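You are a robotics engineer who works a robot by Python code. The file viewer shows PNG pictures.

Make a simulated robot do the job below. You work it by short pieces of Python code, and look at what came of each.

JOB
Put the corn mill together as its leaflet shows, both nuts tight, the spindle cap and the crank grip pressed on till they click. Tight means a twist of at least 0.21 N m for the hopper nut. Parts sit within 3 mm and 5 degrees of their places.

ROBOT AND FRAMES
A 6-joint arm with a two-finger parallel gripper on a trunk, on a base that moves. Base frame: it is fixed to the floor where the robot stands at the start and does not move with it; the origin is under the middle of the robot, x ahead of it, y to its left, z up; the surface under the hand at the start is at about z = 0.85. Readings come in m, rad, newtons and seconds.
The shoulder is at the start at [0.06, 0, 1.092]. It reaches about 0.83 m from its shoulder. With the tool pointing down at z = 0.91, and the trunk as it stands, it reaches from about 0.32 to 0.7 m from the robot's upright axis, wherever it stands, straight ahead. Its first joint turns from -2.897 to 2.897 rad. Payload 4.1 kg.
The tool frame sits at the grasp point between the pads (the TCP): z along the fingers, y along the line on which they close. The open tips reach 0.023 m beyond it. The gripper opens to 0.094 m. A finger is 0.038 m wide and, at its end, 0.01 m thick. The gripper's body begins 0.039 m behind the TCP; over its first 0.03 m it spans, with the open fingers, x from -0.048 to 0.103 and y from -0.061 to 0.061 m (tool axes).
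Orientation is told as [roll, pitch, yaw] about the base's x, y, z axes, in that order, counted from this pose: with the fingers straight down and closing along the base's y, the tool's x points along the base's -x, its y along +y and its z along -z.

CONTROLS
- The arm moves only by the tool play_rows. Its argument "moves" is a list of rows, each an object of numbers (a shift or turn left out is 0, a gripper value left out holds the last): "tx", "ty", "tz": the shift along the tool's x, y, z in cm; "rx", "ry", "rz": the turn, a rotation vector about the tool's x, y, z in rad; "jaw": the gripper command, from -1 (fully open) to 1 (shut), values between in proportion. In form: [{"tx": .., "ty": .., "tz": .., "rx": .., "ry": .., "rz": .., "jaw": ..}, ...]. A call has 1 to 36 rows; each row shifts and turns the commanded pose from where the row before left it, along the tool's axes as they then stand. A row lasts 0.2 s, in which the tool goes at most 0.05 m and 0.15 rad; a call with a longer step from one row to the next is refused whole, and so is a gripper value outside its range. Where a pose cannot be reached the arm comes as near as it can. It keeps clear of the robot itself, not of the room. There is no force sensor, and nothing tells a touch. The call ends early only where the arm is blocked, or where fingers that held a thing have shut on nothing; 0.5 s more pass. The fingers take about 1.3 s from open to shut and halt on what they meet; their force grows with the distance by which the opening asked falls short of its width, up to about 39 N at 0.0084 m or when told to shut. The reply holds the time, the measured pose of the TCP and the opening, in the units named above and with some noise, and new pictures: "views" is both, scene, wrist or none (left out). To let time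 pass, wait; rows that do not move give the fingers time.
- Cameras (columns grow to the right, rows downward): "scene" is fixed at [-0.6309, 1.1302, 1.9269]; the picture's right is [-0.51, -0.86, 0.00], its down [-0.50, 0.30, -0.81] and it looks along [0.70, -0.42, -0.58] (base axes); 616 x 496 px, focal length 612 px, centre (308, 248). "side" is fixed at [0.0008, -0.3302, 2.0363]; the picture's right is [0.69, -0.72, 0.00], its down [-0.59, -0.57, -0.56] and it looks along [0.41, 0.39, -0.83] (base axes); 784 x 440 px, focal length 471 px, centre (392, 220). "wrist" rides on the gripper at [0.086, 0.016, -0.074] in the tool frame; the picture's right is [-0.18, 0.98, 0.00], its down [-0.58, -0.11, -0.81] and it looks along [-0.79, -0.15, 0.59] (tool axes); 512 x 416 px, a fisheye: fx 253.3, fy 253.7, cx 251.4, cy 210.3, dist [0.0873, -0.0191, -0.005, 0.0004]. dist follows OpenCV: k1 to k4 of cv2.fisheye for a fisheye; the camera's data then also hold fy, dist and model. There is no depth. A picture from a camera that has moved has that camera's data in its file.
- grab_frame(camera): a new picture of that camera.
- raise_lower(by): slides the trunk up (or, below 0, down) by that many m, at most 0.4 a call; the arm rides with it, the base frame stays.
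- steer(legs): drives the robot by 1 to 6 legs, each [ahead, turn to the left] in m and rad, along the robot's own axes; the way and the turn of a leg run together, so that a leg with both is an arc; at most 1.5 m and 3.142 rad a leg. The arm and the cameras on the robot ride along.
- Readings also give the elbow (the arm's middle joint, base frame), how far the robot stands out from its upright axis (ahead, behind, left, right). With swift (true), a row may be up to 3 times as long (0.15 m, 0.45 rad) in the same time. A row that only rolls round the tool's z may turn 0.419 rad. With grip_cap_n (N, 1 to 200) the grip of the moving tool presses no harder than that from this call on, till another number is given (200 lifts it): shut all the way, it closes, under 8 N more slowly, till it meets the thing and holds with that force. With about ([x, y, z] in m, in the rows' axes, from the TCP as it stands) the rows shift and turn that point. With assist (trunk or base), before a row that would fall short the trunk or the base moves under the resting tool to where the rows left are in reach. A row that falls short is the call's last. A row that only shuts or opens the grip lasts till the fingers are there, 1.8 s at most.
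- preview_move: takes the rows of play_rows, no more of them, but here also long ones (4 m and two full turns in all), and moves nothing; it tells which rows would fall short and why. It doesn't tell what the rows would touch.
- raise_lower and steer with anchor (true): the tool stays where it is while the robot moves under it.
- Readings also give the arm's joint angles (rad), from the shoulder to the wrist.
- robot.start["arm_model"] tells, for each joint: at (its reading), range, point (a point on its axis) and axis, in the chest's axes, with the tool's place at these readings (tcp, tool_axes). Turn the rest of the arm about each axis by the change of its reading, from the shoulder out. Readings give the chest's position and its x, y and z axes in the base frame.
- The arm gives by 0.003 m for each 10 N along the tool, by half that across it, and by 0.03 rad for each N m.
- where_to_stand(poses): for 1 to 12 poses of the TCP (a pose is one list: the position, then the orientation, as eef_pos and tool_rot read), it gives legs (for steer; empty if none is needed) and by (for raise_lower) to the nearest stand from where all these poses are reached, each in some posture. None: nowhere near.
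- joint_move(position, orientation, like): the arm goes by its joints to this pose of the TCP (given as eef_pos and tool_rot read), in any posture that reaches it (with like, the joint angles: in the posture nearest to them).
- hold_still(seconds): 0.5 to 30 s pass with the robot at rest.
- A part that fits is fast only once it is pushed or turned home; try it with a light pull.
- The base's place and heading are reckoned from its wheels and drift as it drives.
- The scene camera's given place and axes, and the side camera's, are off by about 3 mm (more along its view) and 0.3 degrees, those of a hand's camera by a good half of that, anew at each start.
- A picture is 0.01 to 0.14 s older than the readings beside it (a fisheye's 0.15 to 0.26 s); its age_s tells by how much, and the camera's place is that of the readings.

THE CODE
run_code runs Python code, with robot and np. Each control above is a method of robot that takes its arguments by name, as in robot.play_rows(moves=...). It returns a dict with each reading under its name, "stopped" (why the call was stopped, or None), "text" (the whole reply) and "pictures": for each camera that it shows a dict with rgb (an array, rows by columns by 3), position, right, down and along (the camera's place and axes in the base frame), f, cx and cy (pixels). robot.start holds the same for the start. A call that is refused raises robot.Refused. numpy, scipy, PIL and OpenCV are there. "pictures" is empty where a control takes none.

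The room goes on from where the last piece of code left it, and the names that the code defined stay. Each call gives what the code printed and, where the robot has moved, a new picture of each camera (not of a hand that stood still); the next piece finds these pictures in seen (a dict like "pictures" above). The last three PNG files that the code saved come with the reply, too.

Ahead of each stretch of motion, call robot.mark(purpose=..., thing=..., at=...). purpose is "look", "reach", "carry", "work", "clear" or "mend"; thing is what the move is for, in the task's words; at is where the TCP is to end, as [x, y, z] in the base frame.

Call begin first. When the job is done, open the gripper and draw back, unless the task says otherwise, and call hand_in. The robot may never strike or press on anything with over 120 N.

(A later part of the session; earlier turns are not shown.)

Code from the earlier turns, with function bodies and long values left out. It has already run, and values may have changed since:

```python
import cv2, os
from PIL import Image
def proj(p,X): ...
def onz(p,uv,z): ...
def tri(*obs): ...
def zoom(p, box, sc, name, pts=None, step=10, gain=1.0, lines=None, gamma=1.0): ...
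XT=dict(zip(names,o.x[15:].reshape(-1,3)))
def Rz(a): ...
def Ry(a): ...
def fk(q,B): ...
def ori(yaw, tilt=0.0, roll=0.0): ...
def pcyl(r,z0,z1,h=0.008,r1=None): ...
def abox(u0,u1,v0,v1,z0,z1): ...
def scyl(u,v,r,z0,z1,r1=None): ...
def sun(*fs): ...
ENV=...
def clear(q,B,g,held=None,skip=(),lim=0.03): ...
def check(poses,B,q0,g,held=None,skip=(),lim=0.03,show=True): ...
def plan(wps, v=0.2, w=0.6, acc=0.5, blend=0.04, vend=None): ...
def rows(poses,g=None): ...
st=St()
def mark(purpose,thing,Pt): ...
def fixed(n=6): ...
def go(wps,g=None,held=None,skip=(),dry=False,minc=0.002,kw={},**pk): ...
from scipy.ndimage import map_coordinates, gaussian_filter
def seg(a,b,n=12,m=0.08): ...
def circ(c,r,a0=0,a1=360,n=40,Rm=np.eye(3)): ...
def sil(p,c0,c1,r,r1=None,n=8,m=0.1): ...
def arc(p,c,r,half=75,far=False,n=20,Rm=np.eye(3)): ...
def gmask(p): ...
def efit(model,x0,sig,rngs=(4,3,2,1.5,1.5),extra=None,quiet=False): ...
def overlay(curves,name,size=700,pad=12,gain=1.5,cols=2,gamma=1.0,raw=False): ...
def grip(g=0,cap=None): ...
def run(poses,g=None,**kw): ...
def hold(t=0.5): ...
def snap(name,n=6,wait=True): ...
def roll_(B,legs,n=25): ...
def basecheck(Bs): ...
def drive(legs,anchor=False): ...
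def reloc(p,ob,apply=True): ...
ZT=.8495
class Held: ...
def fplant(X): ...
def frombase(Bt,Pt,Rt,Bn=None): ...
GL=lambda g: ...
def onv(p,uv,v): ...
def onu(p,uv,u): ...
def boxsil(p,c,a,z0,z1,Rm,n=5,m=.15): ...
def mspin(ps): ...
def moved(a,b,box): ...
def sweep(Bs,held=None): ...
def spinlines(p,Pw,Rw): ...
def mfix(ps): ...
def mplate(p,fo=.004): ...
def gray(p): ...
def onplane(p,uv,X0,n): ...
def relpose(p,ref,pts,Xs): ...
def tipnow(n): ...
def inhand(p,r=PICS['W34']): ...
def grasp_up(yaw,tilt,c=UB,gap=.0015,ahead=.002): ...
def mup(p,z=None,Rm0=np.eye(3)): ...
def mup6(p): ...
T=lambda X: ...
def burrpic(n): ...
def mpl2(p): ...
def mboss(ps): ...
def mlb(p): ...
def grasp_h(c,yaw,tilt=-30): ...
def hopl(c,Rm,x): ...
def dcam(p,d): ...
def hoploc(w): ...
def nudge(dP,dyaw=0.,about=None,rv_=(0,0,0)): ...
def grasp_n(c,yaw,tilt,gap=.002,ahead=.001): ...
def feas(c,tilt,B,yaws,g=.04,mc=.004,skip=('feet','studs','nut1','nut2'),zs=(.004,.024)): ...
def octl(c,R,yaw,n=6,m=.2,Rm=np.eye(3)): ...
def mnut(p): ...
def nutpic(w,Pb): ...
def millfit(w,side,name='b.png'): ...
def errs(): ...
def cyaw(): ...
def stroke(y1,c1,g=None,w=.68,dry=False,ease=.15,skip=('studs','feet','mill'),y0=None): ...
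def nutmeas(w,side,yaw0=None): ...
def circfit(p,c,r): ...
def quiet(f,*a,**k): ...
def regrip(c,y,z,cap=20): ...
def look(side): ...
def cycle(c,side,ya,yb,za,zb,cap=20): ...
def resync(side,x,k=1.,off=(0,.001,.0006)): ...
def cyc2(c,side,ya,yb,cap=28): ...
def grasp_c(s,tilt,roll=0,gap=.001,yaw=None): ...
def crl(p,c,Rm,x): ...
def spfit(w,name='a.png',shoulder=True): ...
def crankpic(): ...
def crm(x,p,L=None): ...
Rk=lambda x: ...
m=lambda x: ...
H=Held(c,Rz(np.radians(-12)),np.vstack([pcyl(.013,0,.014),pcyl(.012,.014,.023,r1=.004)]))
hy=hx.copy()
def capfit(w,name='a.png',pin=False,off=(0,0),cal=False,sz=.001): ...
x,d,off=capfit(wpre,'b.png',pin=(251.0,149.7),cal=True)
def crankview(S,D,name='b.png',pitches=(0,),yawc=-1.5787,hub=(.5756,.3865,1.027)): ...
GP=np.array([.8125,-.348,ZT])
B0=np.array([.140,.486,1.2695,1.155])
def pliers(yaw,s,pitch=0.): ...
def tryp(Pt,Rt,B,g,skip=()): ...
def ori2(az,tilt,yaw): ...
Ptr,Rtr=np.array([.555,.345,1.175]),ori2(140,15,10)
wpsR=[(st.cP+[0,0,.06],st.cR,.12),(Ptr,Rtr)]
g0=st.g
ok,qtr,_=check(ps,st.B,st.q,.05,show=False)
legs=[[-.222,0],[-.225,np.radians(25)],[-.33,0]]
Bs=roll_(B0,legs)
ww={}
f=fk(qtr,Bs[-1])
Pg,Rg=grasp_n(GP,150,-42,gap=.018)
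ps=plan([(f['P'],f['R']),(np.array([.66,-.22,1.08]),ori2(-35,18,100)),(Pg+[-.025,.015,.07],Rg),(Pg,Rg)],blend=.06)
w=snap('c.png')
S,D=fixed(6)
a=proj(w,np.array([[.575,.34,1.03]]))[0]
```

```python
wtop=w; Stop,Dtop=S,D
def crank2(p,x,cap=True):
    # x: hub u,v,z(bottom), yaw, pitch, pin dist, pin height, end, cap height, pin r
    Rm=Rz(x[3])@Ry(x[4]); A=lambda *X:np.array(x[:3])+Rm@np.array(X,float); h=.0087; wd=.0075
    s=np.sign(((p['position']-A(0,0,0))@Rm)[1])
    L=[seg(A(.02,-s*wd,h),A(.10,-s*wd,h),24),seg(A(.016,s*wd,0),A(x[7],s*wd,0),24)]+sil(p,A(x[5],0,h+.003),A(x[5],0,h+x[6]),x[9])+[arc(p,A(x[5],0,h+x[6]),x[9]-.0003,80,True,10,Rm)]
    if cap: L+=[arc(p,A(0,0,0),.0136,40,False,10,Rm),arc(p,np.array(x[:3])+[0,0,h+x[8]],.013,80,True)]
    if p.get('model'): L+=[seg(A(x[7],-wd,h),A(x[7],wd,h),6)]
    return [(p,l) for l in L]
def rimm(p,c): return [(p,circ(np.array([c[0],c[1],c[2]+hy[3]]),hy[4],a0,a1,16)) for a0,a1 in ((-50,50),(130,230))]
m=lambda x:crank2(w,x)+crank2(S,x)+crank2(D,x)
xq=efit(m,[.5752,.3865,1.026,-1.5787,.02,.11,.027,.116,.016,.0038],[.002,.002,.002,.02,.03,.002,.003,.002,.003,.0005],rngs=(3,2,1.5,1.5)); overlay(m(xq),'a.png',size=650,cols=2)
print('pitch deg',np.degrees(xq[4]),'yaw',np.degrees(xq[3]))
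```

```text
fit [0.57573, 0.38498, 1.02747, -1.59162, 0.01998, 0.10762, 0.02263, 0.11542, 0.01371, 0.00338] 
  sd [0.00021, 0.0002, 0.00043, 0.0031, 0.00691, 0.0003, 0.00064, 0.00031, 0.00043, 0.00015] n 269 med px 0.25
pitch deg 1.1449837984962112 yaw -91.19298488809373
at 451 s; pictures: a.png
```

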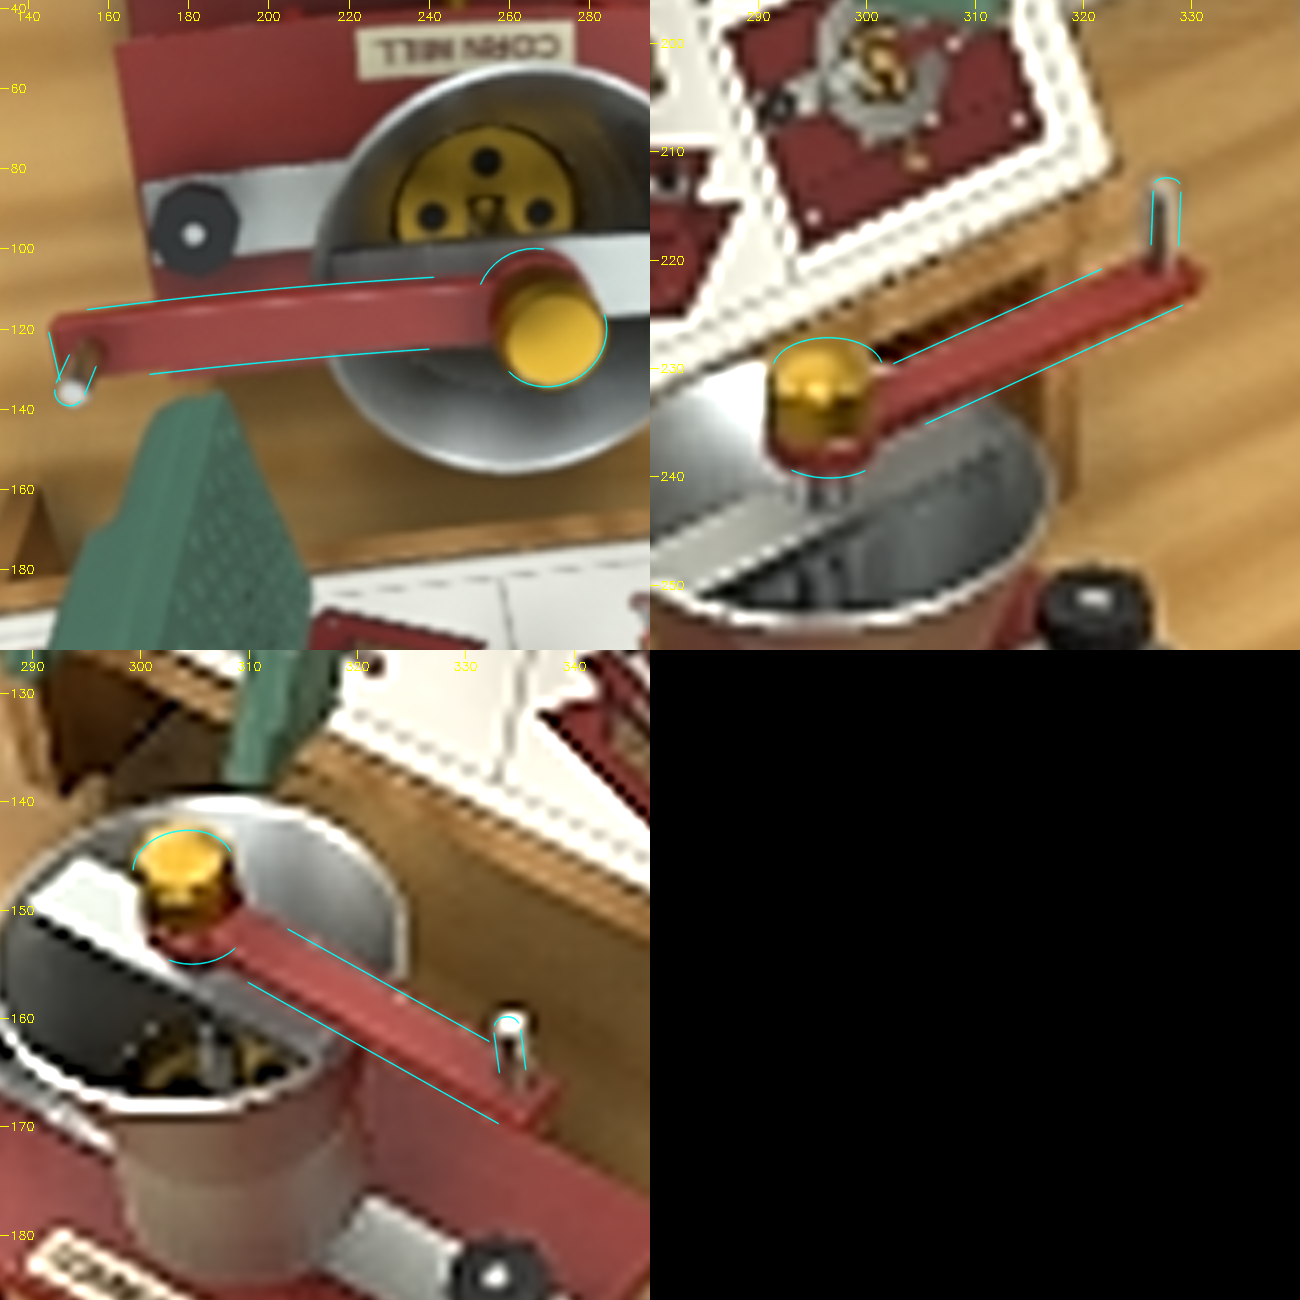

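```python
print(tri((w,(151.2,135.8)),(S,(327.0,213.2)),(D,(334.1,160.5))))
XT['cpin']=tri((w,(151.2,135.8)),(S,(327.0,213.2)),(D,(334.1,160.5)))[0]; CPN=np.array([.5735,.2772])
ENV['crank']=sun(abox(.566,.583,.269,.40,1.024,1.037),scyl(CPN[0],CPN[1],.004,1.03,1.058),scyl(.5755,.3855,.0137,1.026,1.051))
Bs=roll_(st.B,legs); basecheck(Bs); sweep(Bs)
mark('reach','crank grip',Pg)
r=drive(legs)
w=snap('c.png'); Image.fromarray(w['rgb']).resize((1024,832),Image.BICUBIC).save('c.png')
zoom(w,(0,0,512,300),2.6,'a.png',gain=1.4,step=40,pts=proj(w,np.array([XT[k] for k in ('postBL','postBR','postFL','caddyFR','boardFL','panelB','panelF','grip','glid','napTL','napBL','postBL2')])))
```

```text
(array([0.5751, 0.2773, 1.0551]), [array([0.1, 0.9]), array([0.1, 0.1]), array([-0.1,  0.1])])
end [ 0.0985 -0.2755  1.7058  1.1552] 97.73794102907368 min leg/col/plat [0.026  0.0517 0.0213] [52 75  0]
{} tcp at end [ 0.5356 -0.2258  1.1774]
time_s: 455.8
eef_pos: [0.5764, -0.1141, 1.1769]
tool_rot: [0.206, 0.171, 0.844]
grip_width: 0.0499
joint angles: [1.749, 0.421, 0.0, 1.489, 0.056, 1.492, -0.672]
elbow: [0.2966, -0.1707, 1.4252]
trunk travel left (down, up): [-0.585, 0.005]
robot x, y, heading: [0.1602, -0.2515, 1.913]
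stands out: [0.263, 0.258, 0.291, 0.534]
chest position: [0.16, -0.2529, 1.1543]
chest axes: [[-0.3364, 0.9417, -0.0005], [-0.9417, -0.3364, 0.0001], [-0.0001, 0.0005, 1.0]]
t 455.8 stopped None P [ 0.5323 -0.2395  1.1776] ytr [36.44 -9.61 11.74] g 0.0499 q [ 1.749  0.421  0.     1.489  0.056  1.492 -0.672] B [ 0.0971 -0.2894  1.7085  1.1543]
  pic-cmd mm [0. 0. 0.] mrad [0. 0. 0.]  pic-read mm [-0.8 -1.1  0.7] [ 1.  -3.3 -2.3]
at 456 s; pictures: scene, wrist, side, c.png, a.png
```

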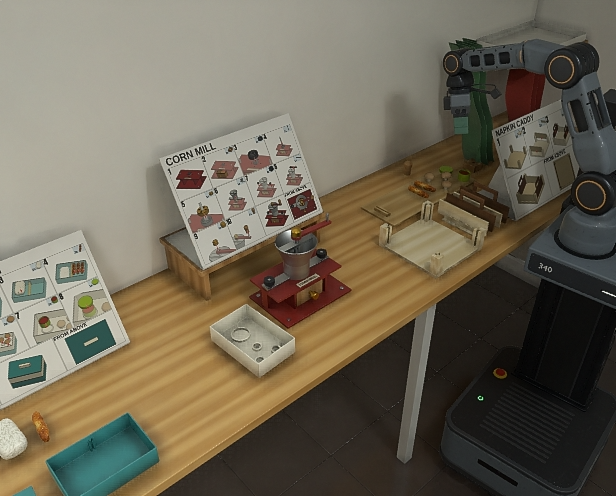

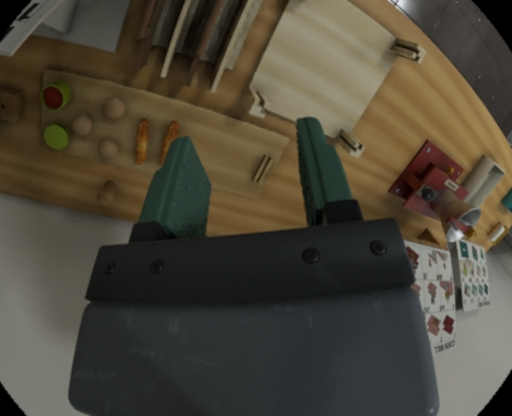

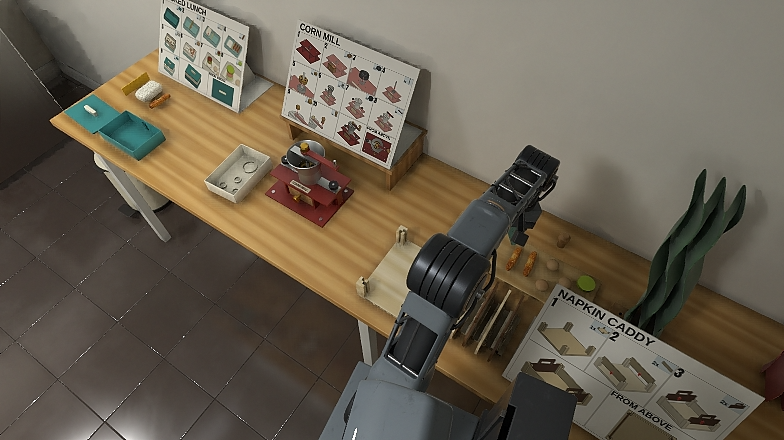

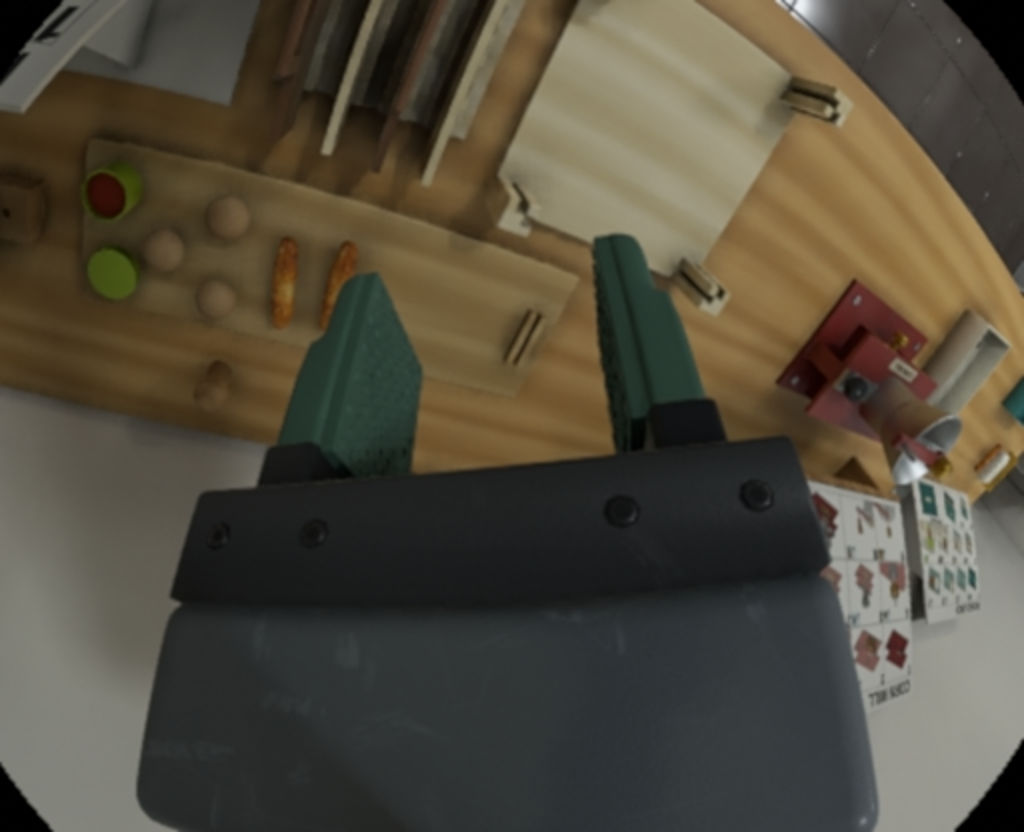

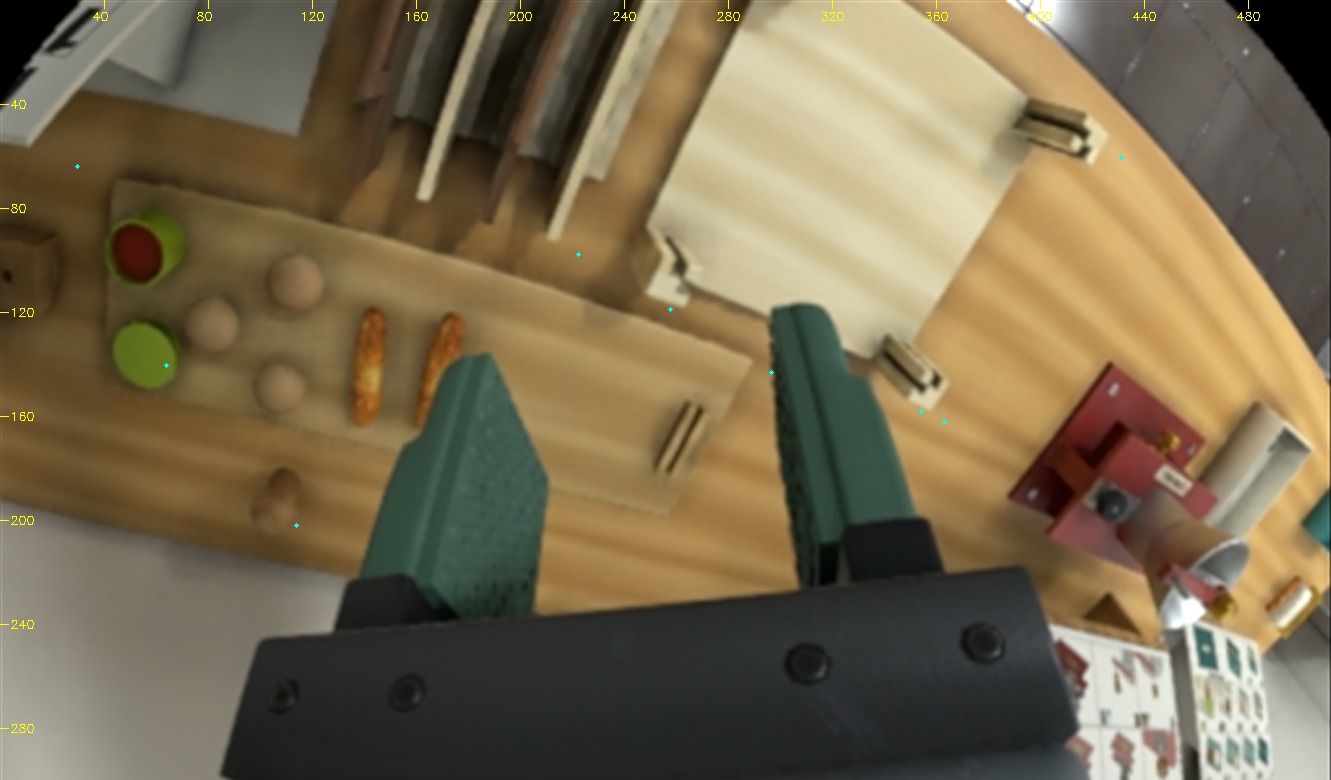

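```python
reloc(w,{'glid':(55.8,136.3),'grip':(105.3,197.8),'boardFL':(289.2,137.8),'panelB':(212.7,92.3),'postBL':(357.8,157),'postFL':(425.8,52.3),'sFR':(428,150),'sBR':(397.3,189.8),'b_fr':(427.5,139.3),'b_br':(387.7,190.6)})
wR=w
zoom(w,(0,0,512,300),2.6,'a.png',gain=1.4,step=40,pts=proj(w,np.array([XT[k] for k in ('postBL','postBR','postFL','caddyFR','boardFL','panelB','panelF','grip','glid','napTL','napBL','postBL2','sFR','sBR','cornTR','cpin')])))
S,D=fixed(8)
ims=[]
for p in (w,S,D):
    a=proj(p,np.array([GP+[0,0,.022]]))[0]; h=20 if p is w else 14; x0,y0=int(a[0]-h),int(a[1]-h)
    ims.append(cv2.resize(zoom(p,(x0,y0,x0+2*h,y0+2*h),500/(2*h),None,gain=1.7,lines=[proj(p,circ(GP+[0,0,z],r)) for z,r in ((0,.01),(.035,.014))]),(500,500)))
Image.fromarray(np.hstack(ims)).save('b.png')
```

```text
reloc [0.0039 0.0167 0.     0.0018 0.0004 0.    ] res [-0.2 -0.   0.1  0.2  0.5  0.4 -0.5 -1.1 -0.1  0.   0.2  0.6 -0.1 -0.9 -0.7 -0.7  0.4  0.   0.2  0.6]
B [ 0.1006 -0.2741  1.7086  1.1547] P [ 0.5357 -0.2236  1.176 ]
at 456 s; pictures: a.png, b.png
```

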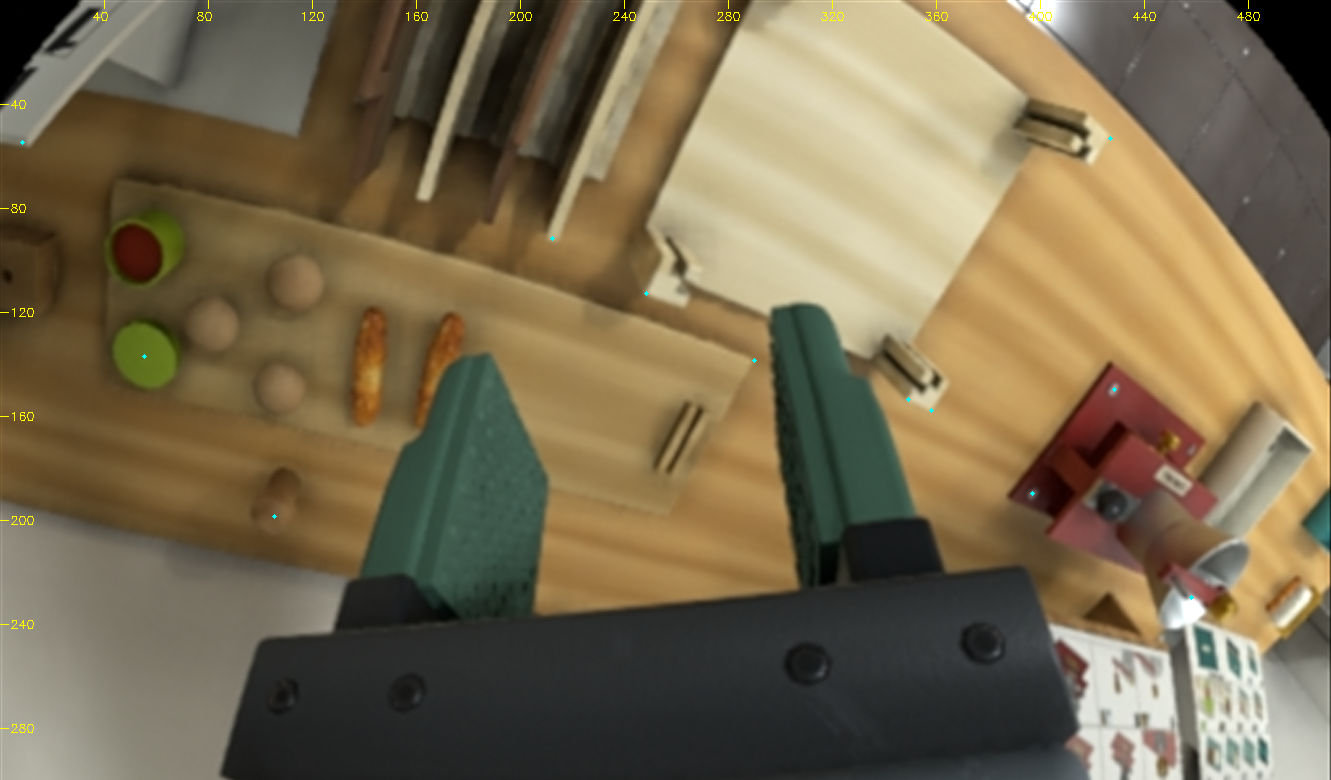

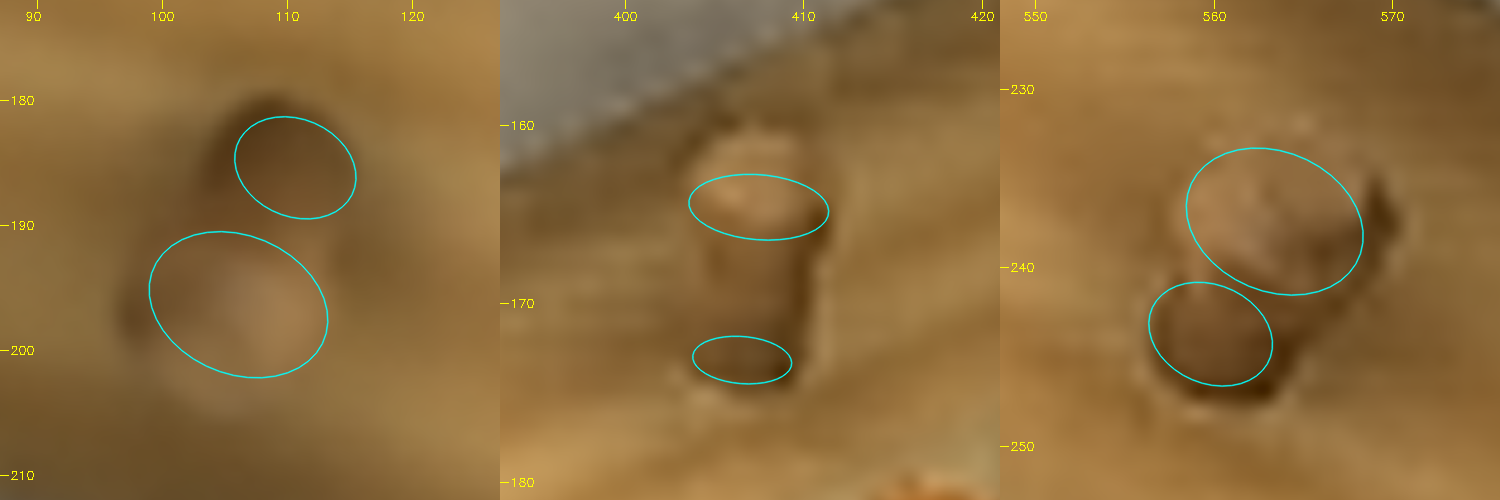

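```python
GP=np.array([.8115,-.3495,ZT])
Pg,Rg=grasp_n(GP,150,-41,gap=.019,ahead=0)
wps=[(np.array([.66,-.235,1.08]),ori2(-35,18,100)),(Pg+[-.012,.007,.085],Rg),(Pg+[0,0,.043],Rg,.1)]
ps=go(wps+[(Pg,Rg)],skip=('grip',),dry=True,blend=.06)
ps=go(wps,dry=True,blend=.06)
print(robot.preview_move(moves=rows(ps,None))['text'])
```

```text
n 25 qend [ 1.83  1.4   0.    0.7  -0.64  0.44 -2.24] max dq 0.1 min|q6| 0.44 min q4 0.7
[(('bodyC', 'food'), (0.0161, 24)), (('fing', 'table'), (0.019, 24)), (('fing', 'food'), (0.0205, 24)), (('body', 'food'), (0.0207, 24))]
n 24 qend [ 1.83  1.29  0.    0.78 -0.61  0.47 -2.28] max dq 0.1 min|q6| 0.46 min q4 0.78
[(('fing', 'grip'), (0.0165, 23))]
every row is in reach
at 456 s; pictures: scene, wrist, side
```

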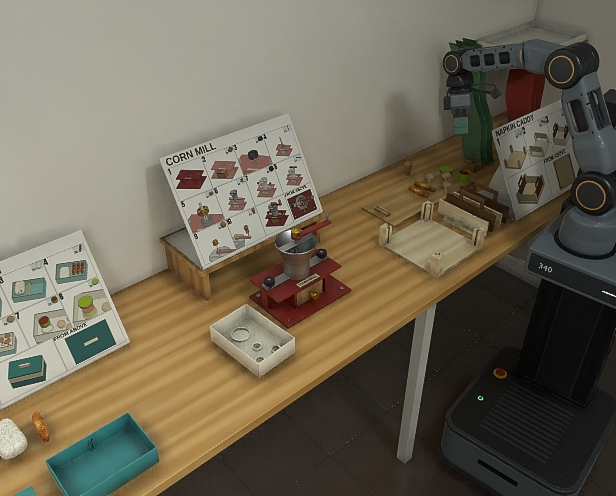

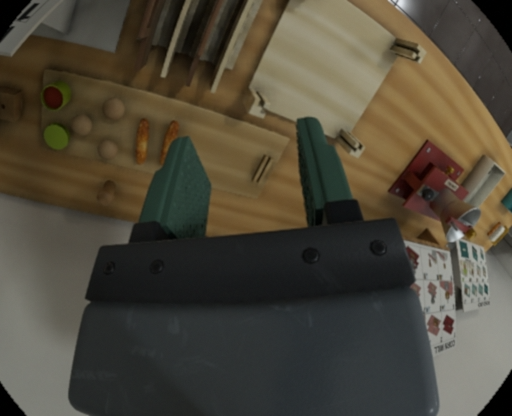

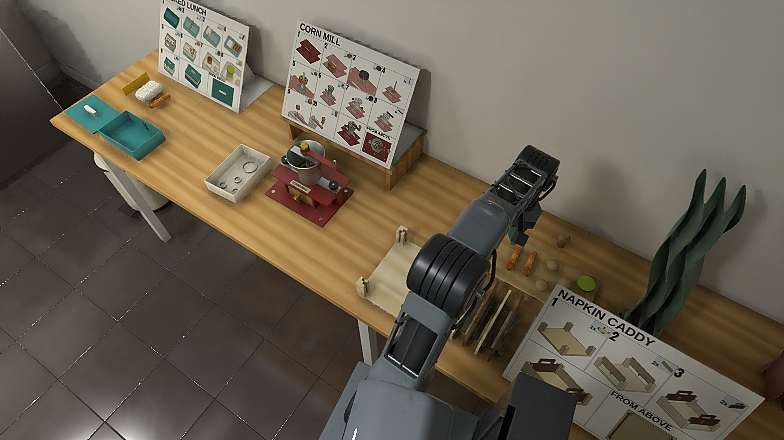

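```python
wps=[(np.array([.655,-.235,1.08]),ori2(-35,18,100)),(Pg-.09*Rg[:,2]+[0,0,.01],Rg),(Pg-.05*Rg[:,2],Rg,.1)]
mark('reach','crank grip',Pg)
r=go(wps,blend=.06,minc=.012)
w=snap('c.png'); S,D=fixed(6)
def gview(ps_,c,name='b.png',gain=1.8):
    ims=[]
    for p in ps_:
        a=proj(p,np.array([c+[0,0,.025]]))[0]; h=45 if p.get('model') else 16; x0,y0=int(a[0]-h),int(a[1]-h)
        ims.append(np.vstack([cv2.resize(zoom(p,(x0,y0,x0+2*h,y0+2*h),500/(2*h),None,gain=gain,lines=l),(500,500)) for l in (None,[proj(p,circ(c+[0,0,z],r)) for z,r in ((0,.0115),(.036,.015))])]))
    Image.fromarray(np.hstack(ims)).save(name)
gview((w,S,D),GP)
```

```text
n 24 qend [ 1.81  1.17  0.    1.05 -0.84  0.37 -2.01] max dq 0.09 min|q6| 0.37 min q4 1.05
[(('fing', 'food'), (0.0225, 23)), (('fing', 'grip'), (0.0248, 23))]
t 461.4 stopped None P [ 0.781  -0.3321  0.9348] ytr [149.9  -41.07  -0.1 ] g 0.0499 q [ 1.81   1.173  0.     1.044 -0.841  0.368 -2.007] B [ 0.1007 -0.274   1.7086  1.1547]
  pic-cmd mm [-1.5  0.6 -1.3] mrad [ 0.5 -1.7 -0.5]  pic-read mm [-2.1 -1.3  0.2] [-0.2  1.5 -0.1]
at 462 s; pictures: scene, wrist, side, b.png
```

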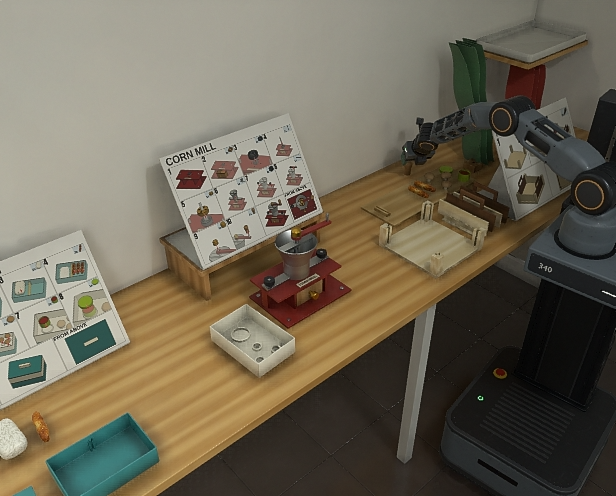

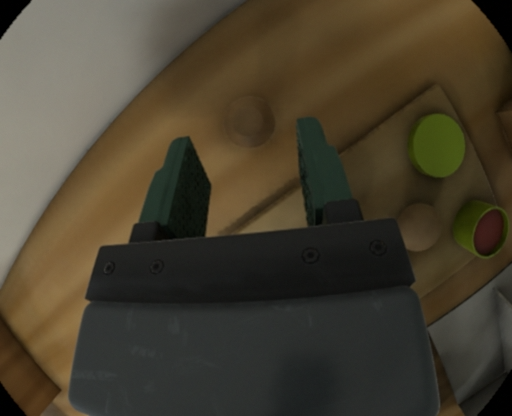

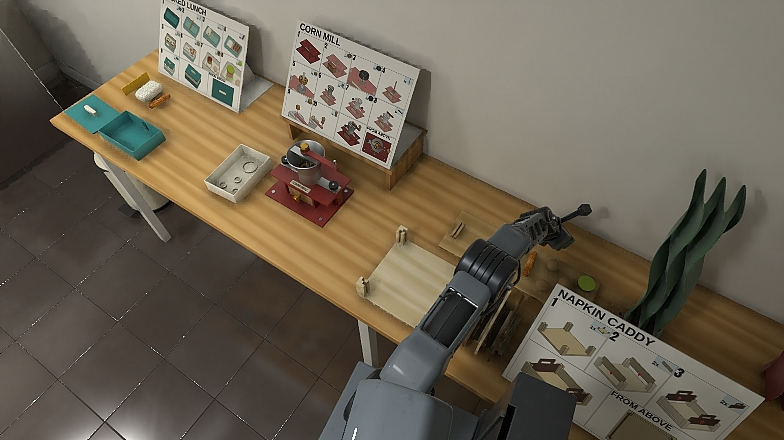

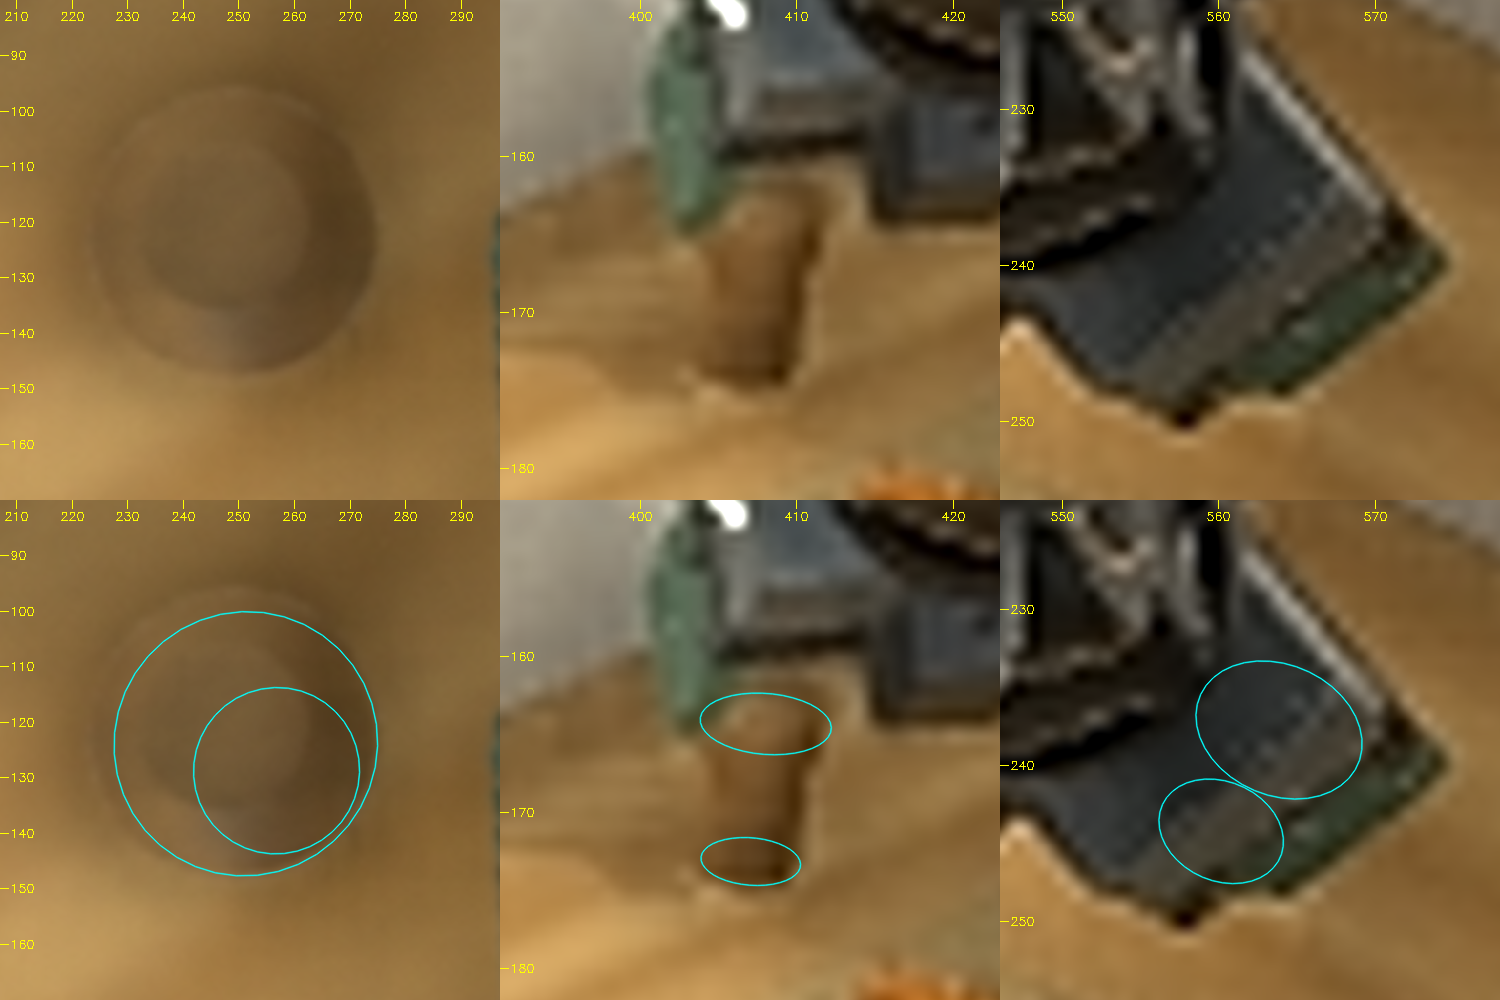

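```python
def enh(p,k=3.):
    q=dict(p); f=p['fl'].astype(np.float32); f=gaussian_filter(f,(.5,.5,0)); q['fl']=np.clip(120+k*(f-gaussian_filter(f,(14,14,0))),0,255); q['mask']=gmask(p); return q
def sph(p,c,r,a0=0,a1=360,n=48):
    d=c-p['position']; L=np.linalg.norm(d); d/=L; e=np.cross(d,p['down']); e/=np.linalg.norm(e); f=np.cross(d,e); t=np.radians(np.linspace(a0,a1,n))[:,None]
    return c-d*r*r/L+r*np.sqrt(1-(r/L)**2)*(np.cos(t)*e+np.sin(t)*f)
we=enh(w,4.)
c1=onz(w,(249.3,121.7),ZT+.038); print(c1,onz(w,(247.8,120.9),ZT+.047))
m=lambda x:[(we,sph(w,np.array([x[0],x[1],ZT+.038]),x[2])),(we,circ(np.array([x[0],x[1],ZT+x[3]]),x[4]))]
xg=efit(m,[c1[0],c1[1],.016,.047,.0088],[.002,.002,.002,.005,.002],rngs=(2,1.5,1.5)); overlay(m(xg),'a.png',gain=1,raw=True)
wg1=w
```

```text
[ 0.8128 -0.3496  0.8875] [ 0.8122 -0.3495  0.8965]
fit [0.81288, -0.34925, 0.01592, 0.04591, 0.00905] 
  sd [8e-05, 6e-05, 6e-05, 0.00066, 7e-05] n 84 med px 0.20
at 462 s; pictures: a.png
```

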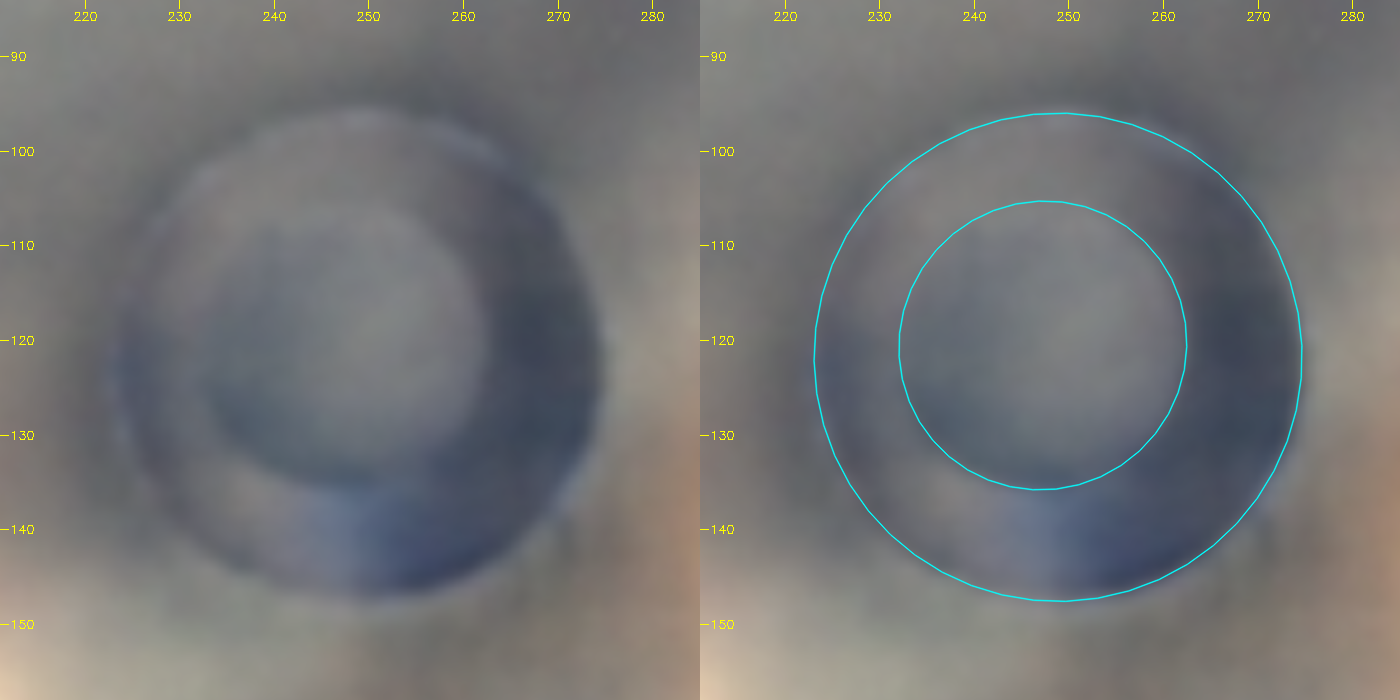

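```python
GP=np.array([xg[0],xg[1],ZT]); Pg,Rg=grasp_n(GP,150,-41,gap=.019,ahead=0); Pg=Pg+[.0012,-.0005,0]+.0004*Rg[:,1]
r=go([(Pg,Rg,.08)],skip=('grip',),minc=.01)
w=snap('c.png')
def gfit(w,c0,name='a.png',zc=.038):
    we=enh(w,4.)
    m=lambda x:[(we,sph(w,np.array([x[0],x[1],c0[2]+zc]),x[2])),(we,circ(np.array([x[0]+x[5],x[1]+x[6],c0[2]+x[3]]),x[4]))]
    x=efit(m,[c0[0],c0[1],.016,.046,.009,0,0],[.002,.002,.0005,.002,.0005,.0002,.0002],rngs=(4,3,2,1.5,1.5)); overlay(m(x),name,gain=1,raw=True)
    print('head in tool mm',1000*w['R'].T@(np.array([x[0],x[1],c0[2]+zc])-w['P'])); return x
xg2=gfit(w,GP); wg2=w
print(st.cP,st.P,st.rP,fk(st.q,st.B)['P'])
```

```text
n 6 qend [ 1.83  1.42  0.    0.67 -0.62  0.46 -2.26] max dq 0.11 min|q6| 0.37 min q4 0.67
[(('bodyC', 'food'), (0.0161, 5)), (('fing', 'table'), (0.019, 5)), (('body', 'food'), (0.0207, 5)), (('fing', 'food'), (0.0216, 3))]
t 463.1 stopped None P [ 0.8126 -0.3494  0.8976] ytr [149.81 -40.94  -0.15] g 0.0499 q [ 1.833  1.426  0.     0.654 -0.613  0.459 -2.269] B [ 0.1009 -0.2739  1.7086  1.1547]
  pic-cmd mm [-0.6  0.3 -0.7] mrad [ 2.2 -0.2 -1.6]  pic-read mm [-2.  -0.1  0.6] [ 1.2 -0.3 -1.8]
fit [0.8131, -0.34952, 0.01607, 0.04825, 0.00899, -9e-05, 6e-05] 
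  sd [6e-05, 6e-05, 4e-05, 0.00106, 9e-05, 9e-05, 0.0002] n 84 med px 0.20
head in tool mm [-6.3335 -0.2361  8.3116]
[ 0.8132 -0.3497  0.8983] [ 0.8124 -0.3494  0.8979] [ 0.8144 -0.3493  0.8973] [ 0.8143 -0.3503  0.8981]
at 464 s; pictures: scene, wrist, side, a.png
```

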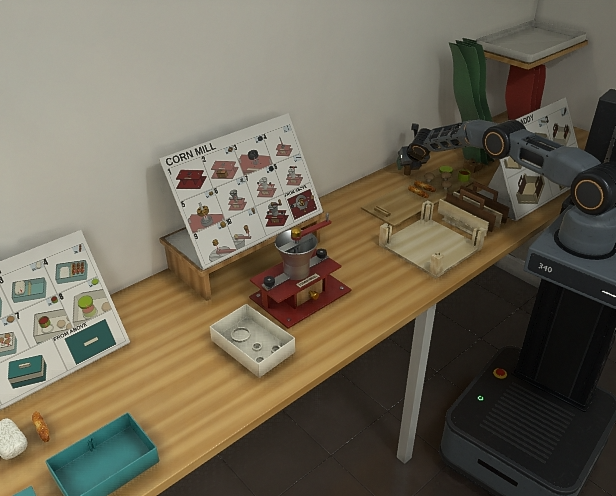

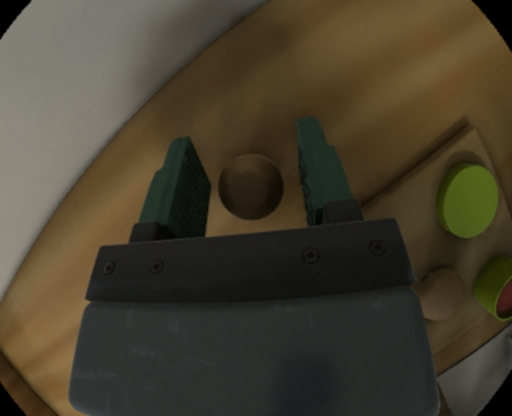

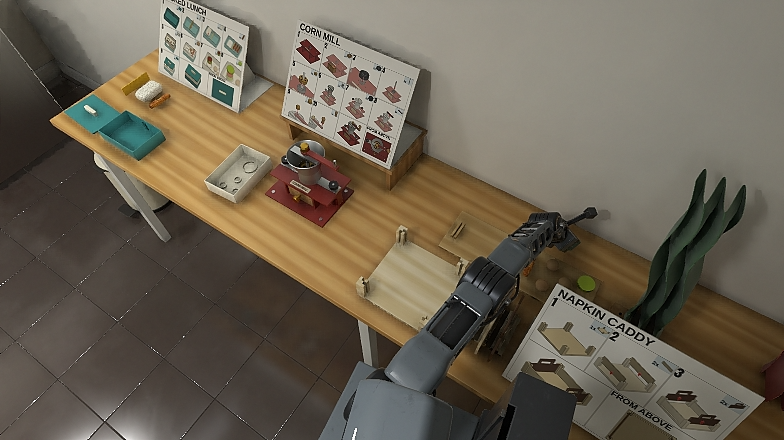

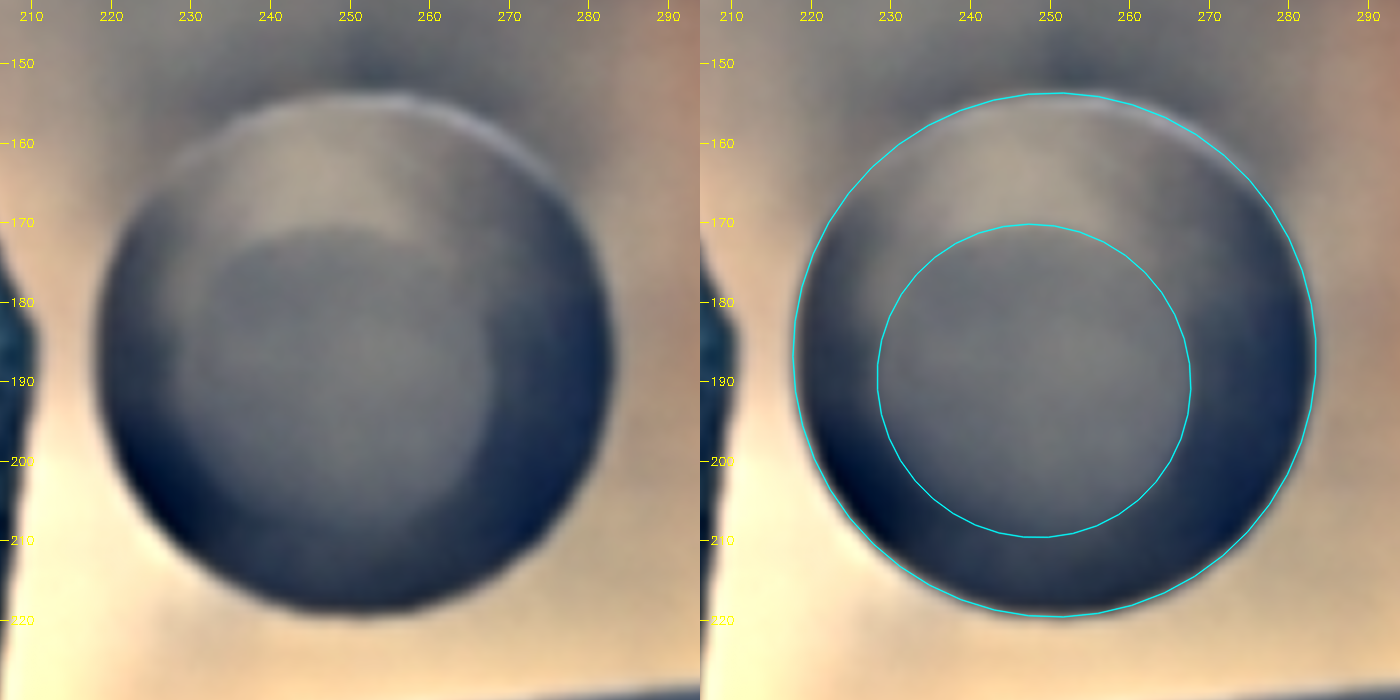

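```python
r=grip(0,cap=12)
w=snap('c.png'); print(st.g)
we=enh(w,4.); w0e=enh(wg2,4.)
L=[proj(wg2,sph(wg2,np.array([xg2[0],xg2[1],ZT+.038]),xg2[2])),proj(wg2,circ(np.array([xg2[0]+xg2[5],xg2[1]+xg2[6],ZT+xg2[3]]),xg2[4]))]
Image.fromarray(np.hstack([zoom(p,(205,142,295,232),8,None,gain=2.5,lines=L) for p in (wg2,w)])).save('a.png')
print(st.cP,st.P,st.rP,fk(st.q,st.B)['P'])
```

```text
t 465.6 stopped None P [ 0.8127 -0.3494  0.8978] ytr [149.81 -40.97  -0.17] g 0.0307 q [ 1.833  1.426  0.     0.654 -0.613  0.459 -2.271] B [ 0.1007 -0.274   1.7086  1.1547]
  pic-cmd mm [-0.6  0.3 -0.5] mrad [ 2.2 -0.7 -1.3]  pic-read mm [-1.9 -0.1  0.5] [ 2.3  0.9 -0.5]
0.0307
[ 0.8132 -0.3497  0.8983] [ 0.8127 -0.3493  0.8977] [ 0.8147 -0.3493  0.8972] [ 0.8142 -0.3503  0.8969]
at 466 s; pictures: scene, wrist, side, a.png
```

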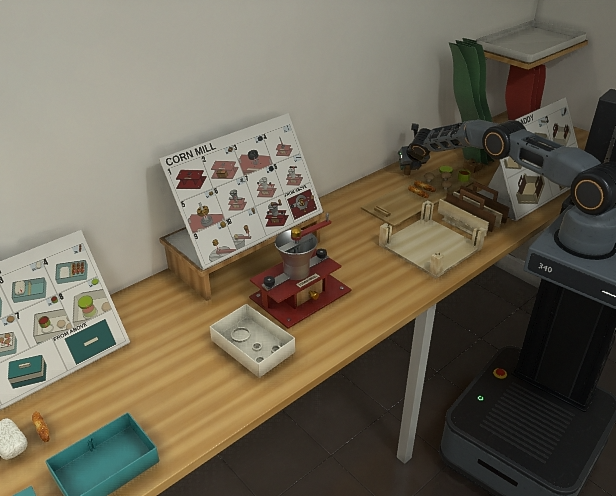

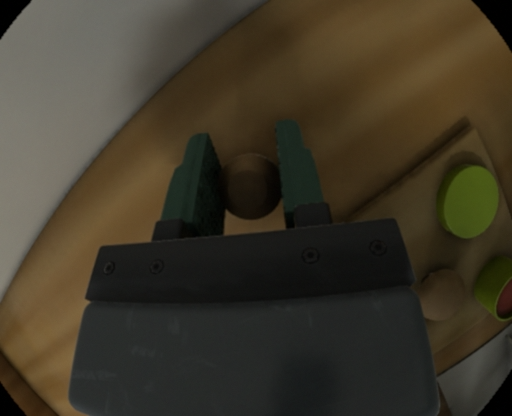

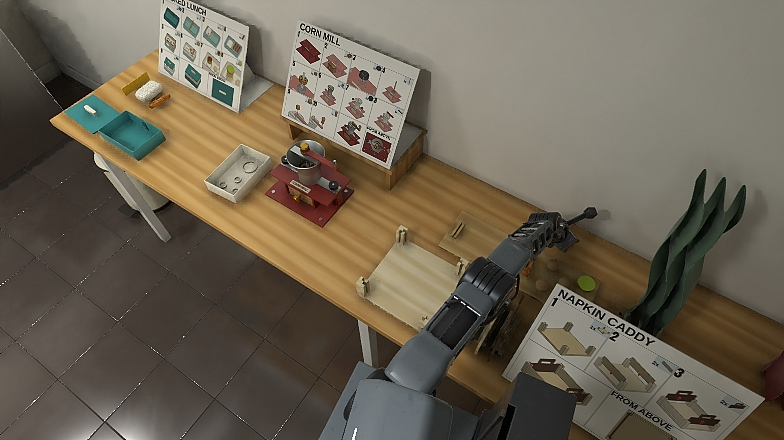

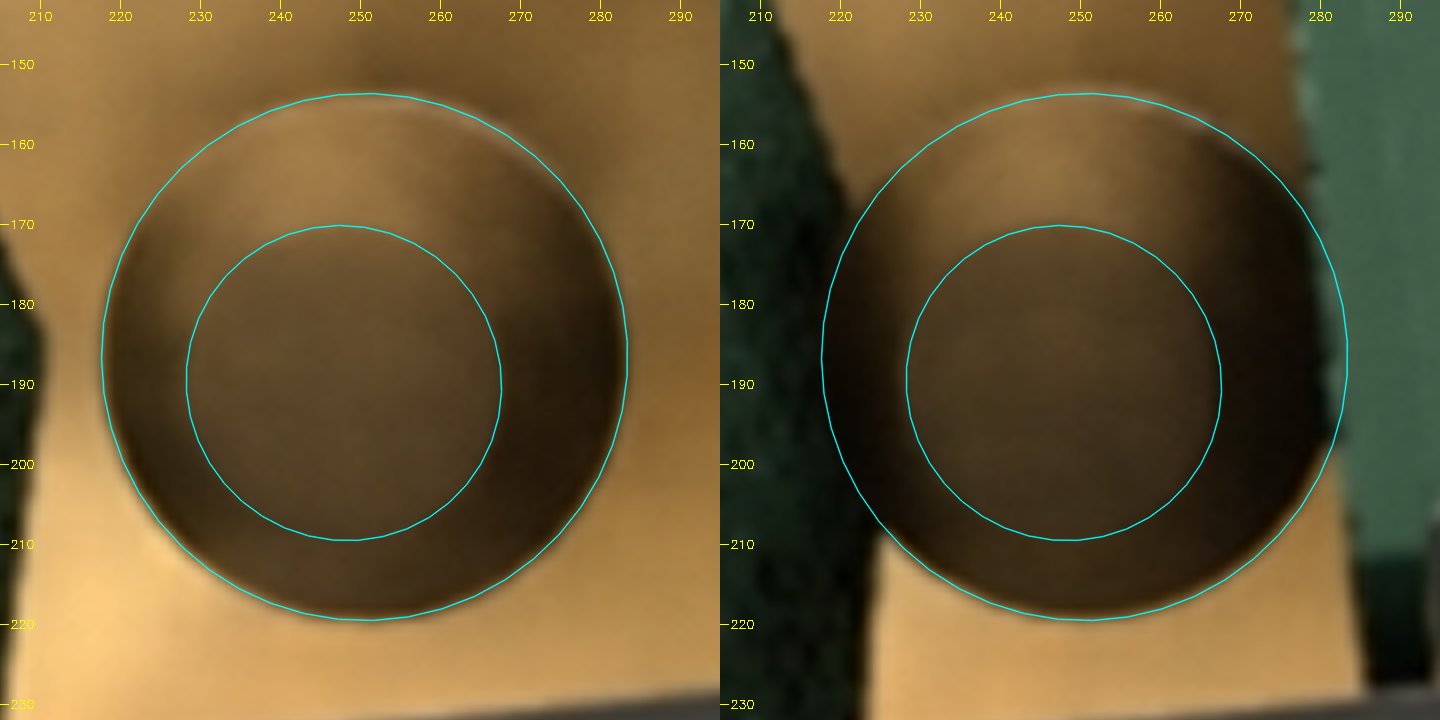

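```python
wg3=w
hc=proj(wg2,np.array([[xg2[0],xg2[1],ZT+.038]]))[0]; c=onz(w,hc+[0,-.4],ZT+.039); c[2]=ZT; print(hc,c)
H=Held(c,Rz(np.radians(150)),np.vstack([pcyl(.012,0,.03),pcyl(.016,.03,.049)])); print(H.p); ENV.pop('grip',None)
CPN=np.array([.574,.2772]); PZ2=1.056
for yaw in (185,195,205):
    fd=np.array([np.cos(np.radians(yaw-180)),np.sin(np.radians(yaw-180)),0]); pre=np.r_[CPN,PZ2+.014]-.024*fd
    wps=[H.at(c+[-.02,.02,.11],150),H.at([.66,-.02,1.06],165),H.at(pre+[-.005,-.06,.02],yaw-4),H.at(pre,yaw,.1)]
    ps=go(wps,held=H.pts,skip=('table',),dry=True,blend=.08)
    print(tryp(*H.at(np.r_[CPN,1.036],yaw),st.B,.05))
```

```text
[250.5179 186.6685] [ 0.8136 -0.3498  0.8495]
[-0.0309  0.      0.0371]
n 25 qend [ 0.76  0.85  0.    1.06 -0.72  0.85 -1.89] max dq 0.12 min|q6| 0.44 min q4 0.67
[(('held', 'crank'), (0.0142, 24)), (('bodyC', 'food'), (0.0161, 0)), (('body', 'food'), (0.0207, 0)), (('fing', 'food'), (0.0262, 0))]
[([0.79, 0.96, 0.0, 0.98, -0.72, 0.82, -1.9], {('fing', 'crank'): np.float64(0.017)}), ([0.79, 0.96, 0.0, 0.98, 2.42, -0.82, 1.24], {('fing', 'crank'): np.float64(0.017)})]
n 25 qend [ 0.79  0.79  0.    1.18 -0.68  0.69 -2.05] max dq 0.12 min|q6| 0.44 min q4 0.67
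[(('held', 'crank'), (0.0142, 24)), (('bodyC', 'food'), (0.0161, 0)), (('body', 'food'), (0.0207, 0)), (('fing', 'food'), (0.0262, 0))]
[([0.81, 0.9, 0.0, 1.08, -0.68, 0.66, -2.06], {('fing', 'crank'): np.float64(0.017)}), ([0.81, 0.9, 0.0, 1.08, 2.46, -0.66, 1.08], {('fing', 'crank'): np.float64(0.017)})]
n 24 qend [ 0.82  0.74  0.    1.26 -0.58  0.55 -2.28] max dq 0.13 min|q6| 0.44 min q4 0.67
[(('held', 'crank'), (0.0142, 23)), (('bodyC', 'food'), (0.0161, 0)), (('body', 'food'), (0.0207, 0)), (('fing', 'food'), (0.0262, 0))]
[([0.84, 0.86, 0.0, 1.16, -0.57, 0.53, -2.3], {('fing', 'crank'): np.float64(0.018)}), ([0.84, 0.86, 0.0, 1.16, 2.57, -0.53, 0.84], {('fing', 'crank'): np.float64(0.018)})]
at 466 s; pictures: none, as the robot has not moved
```

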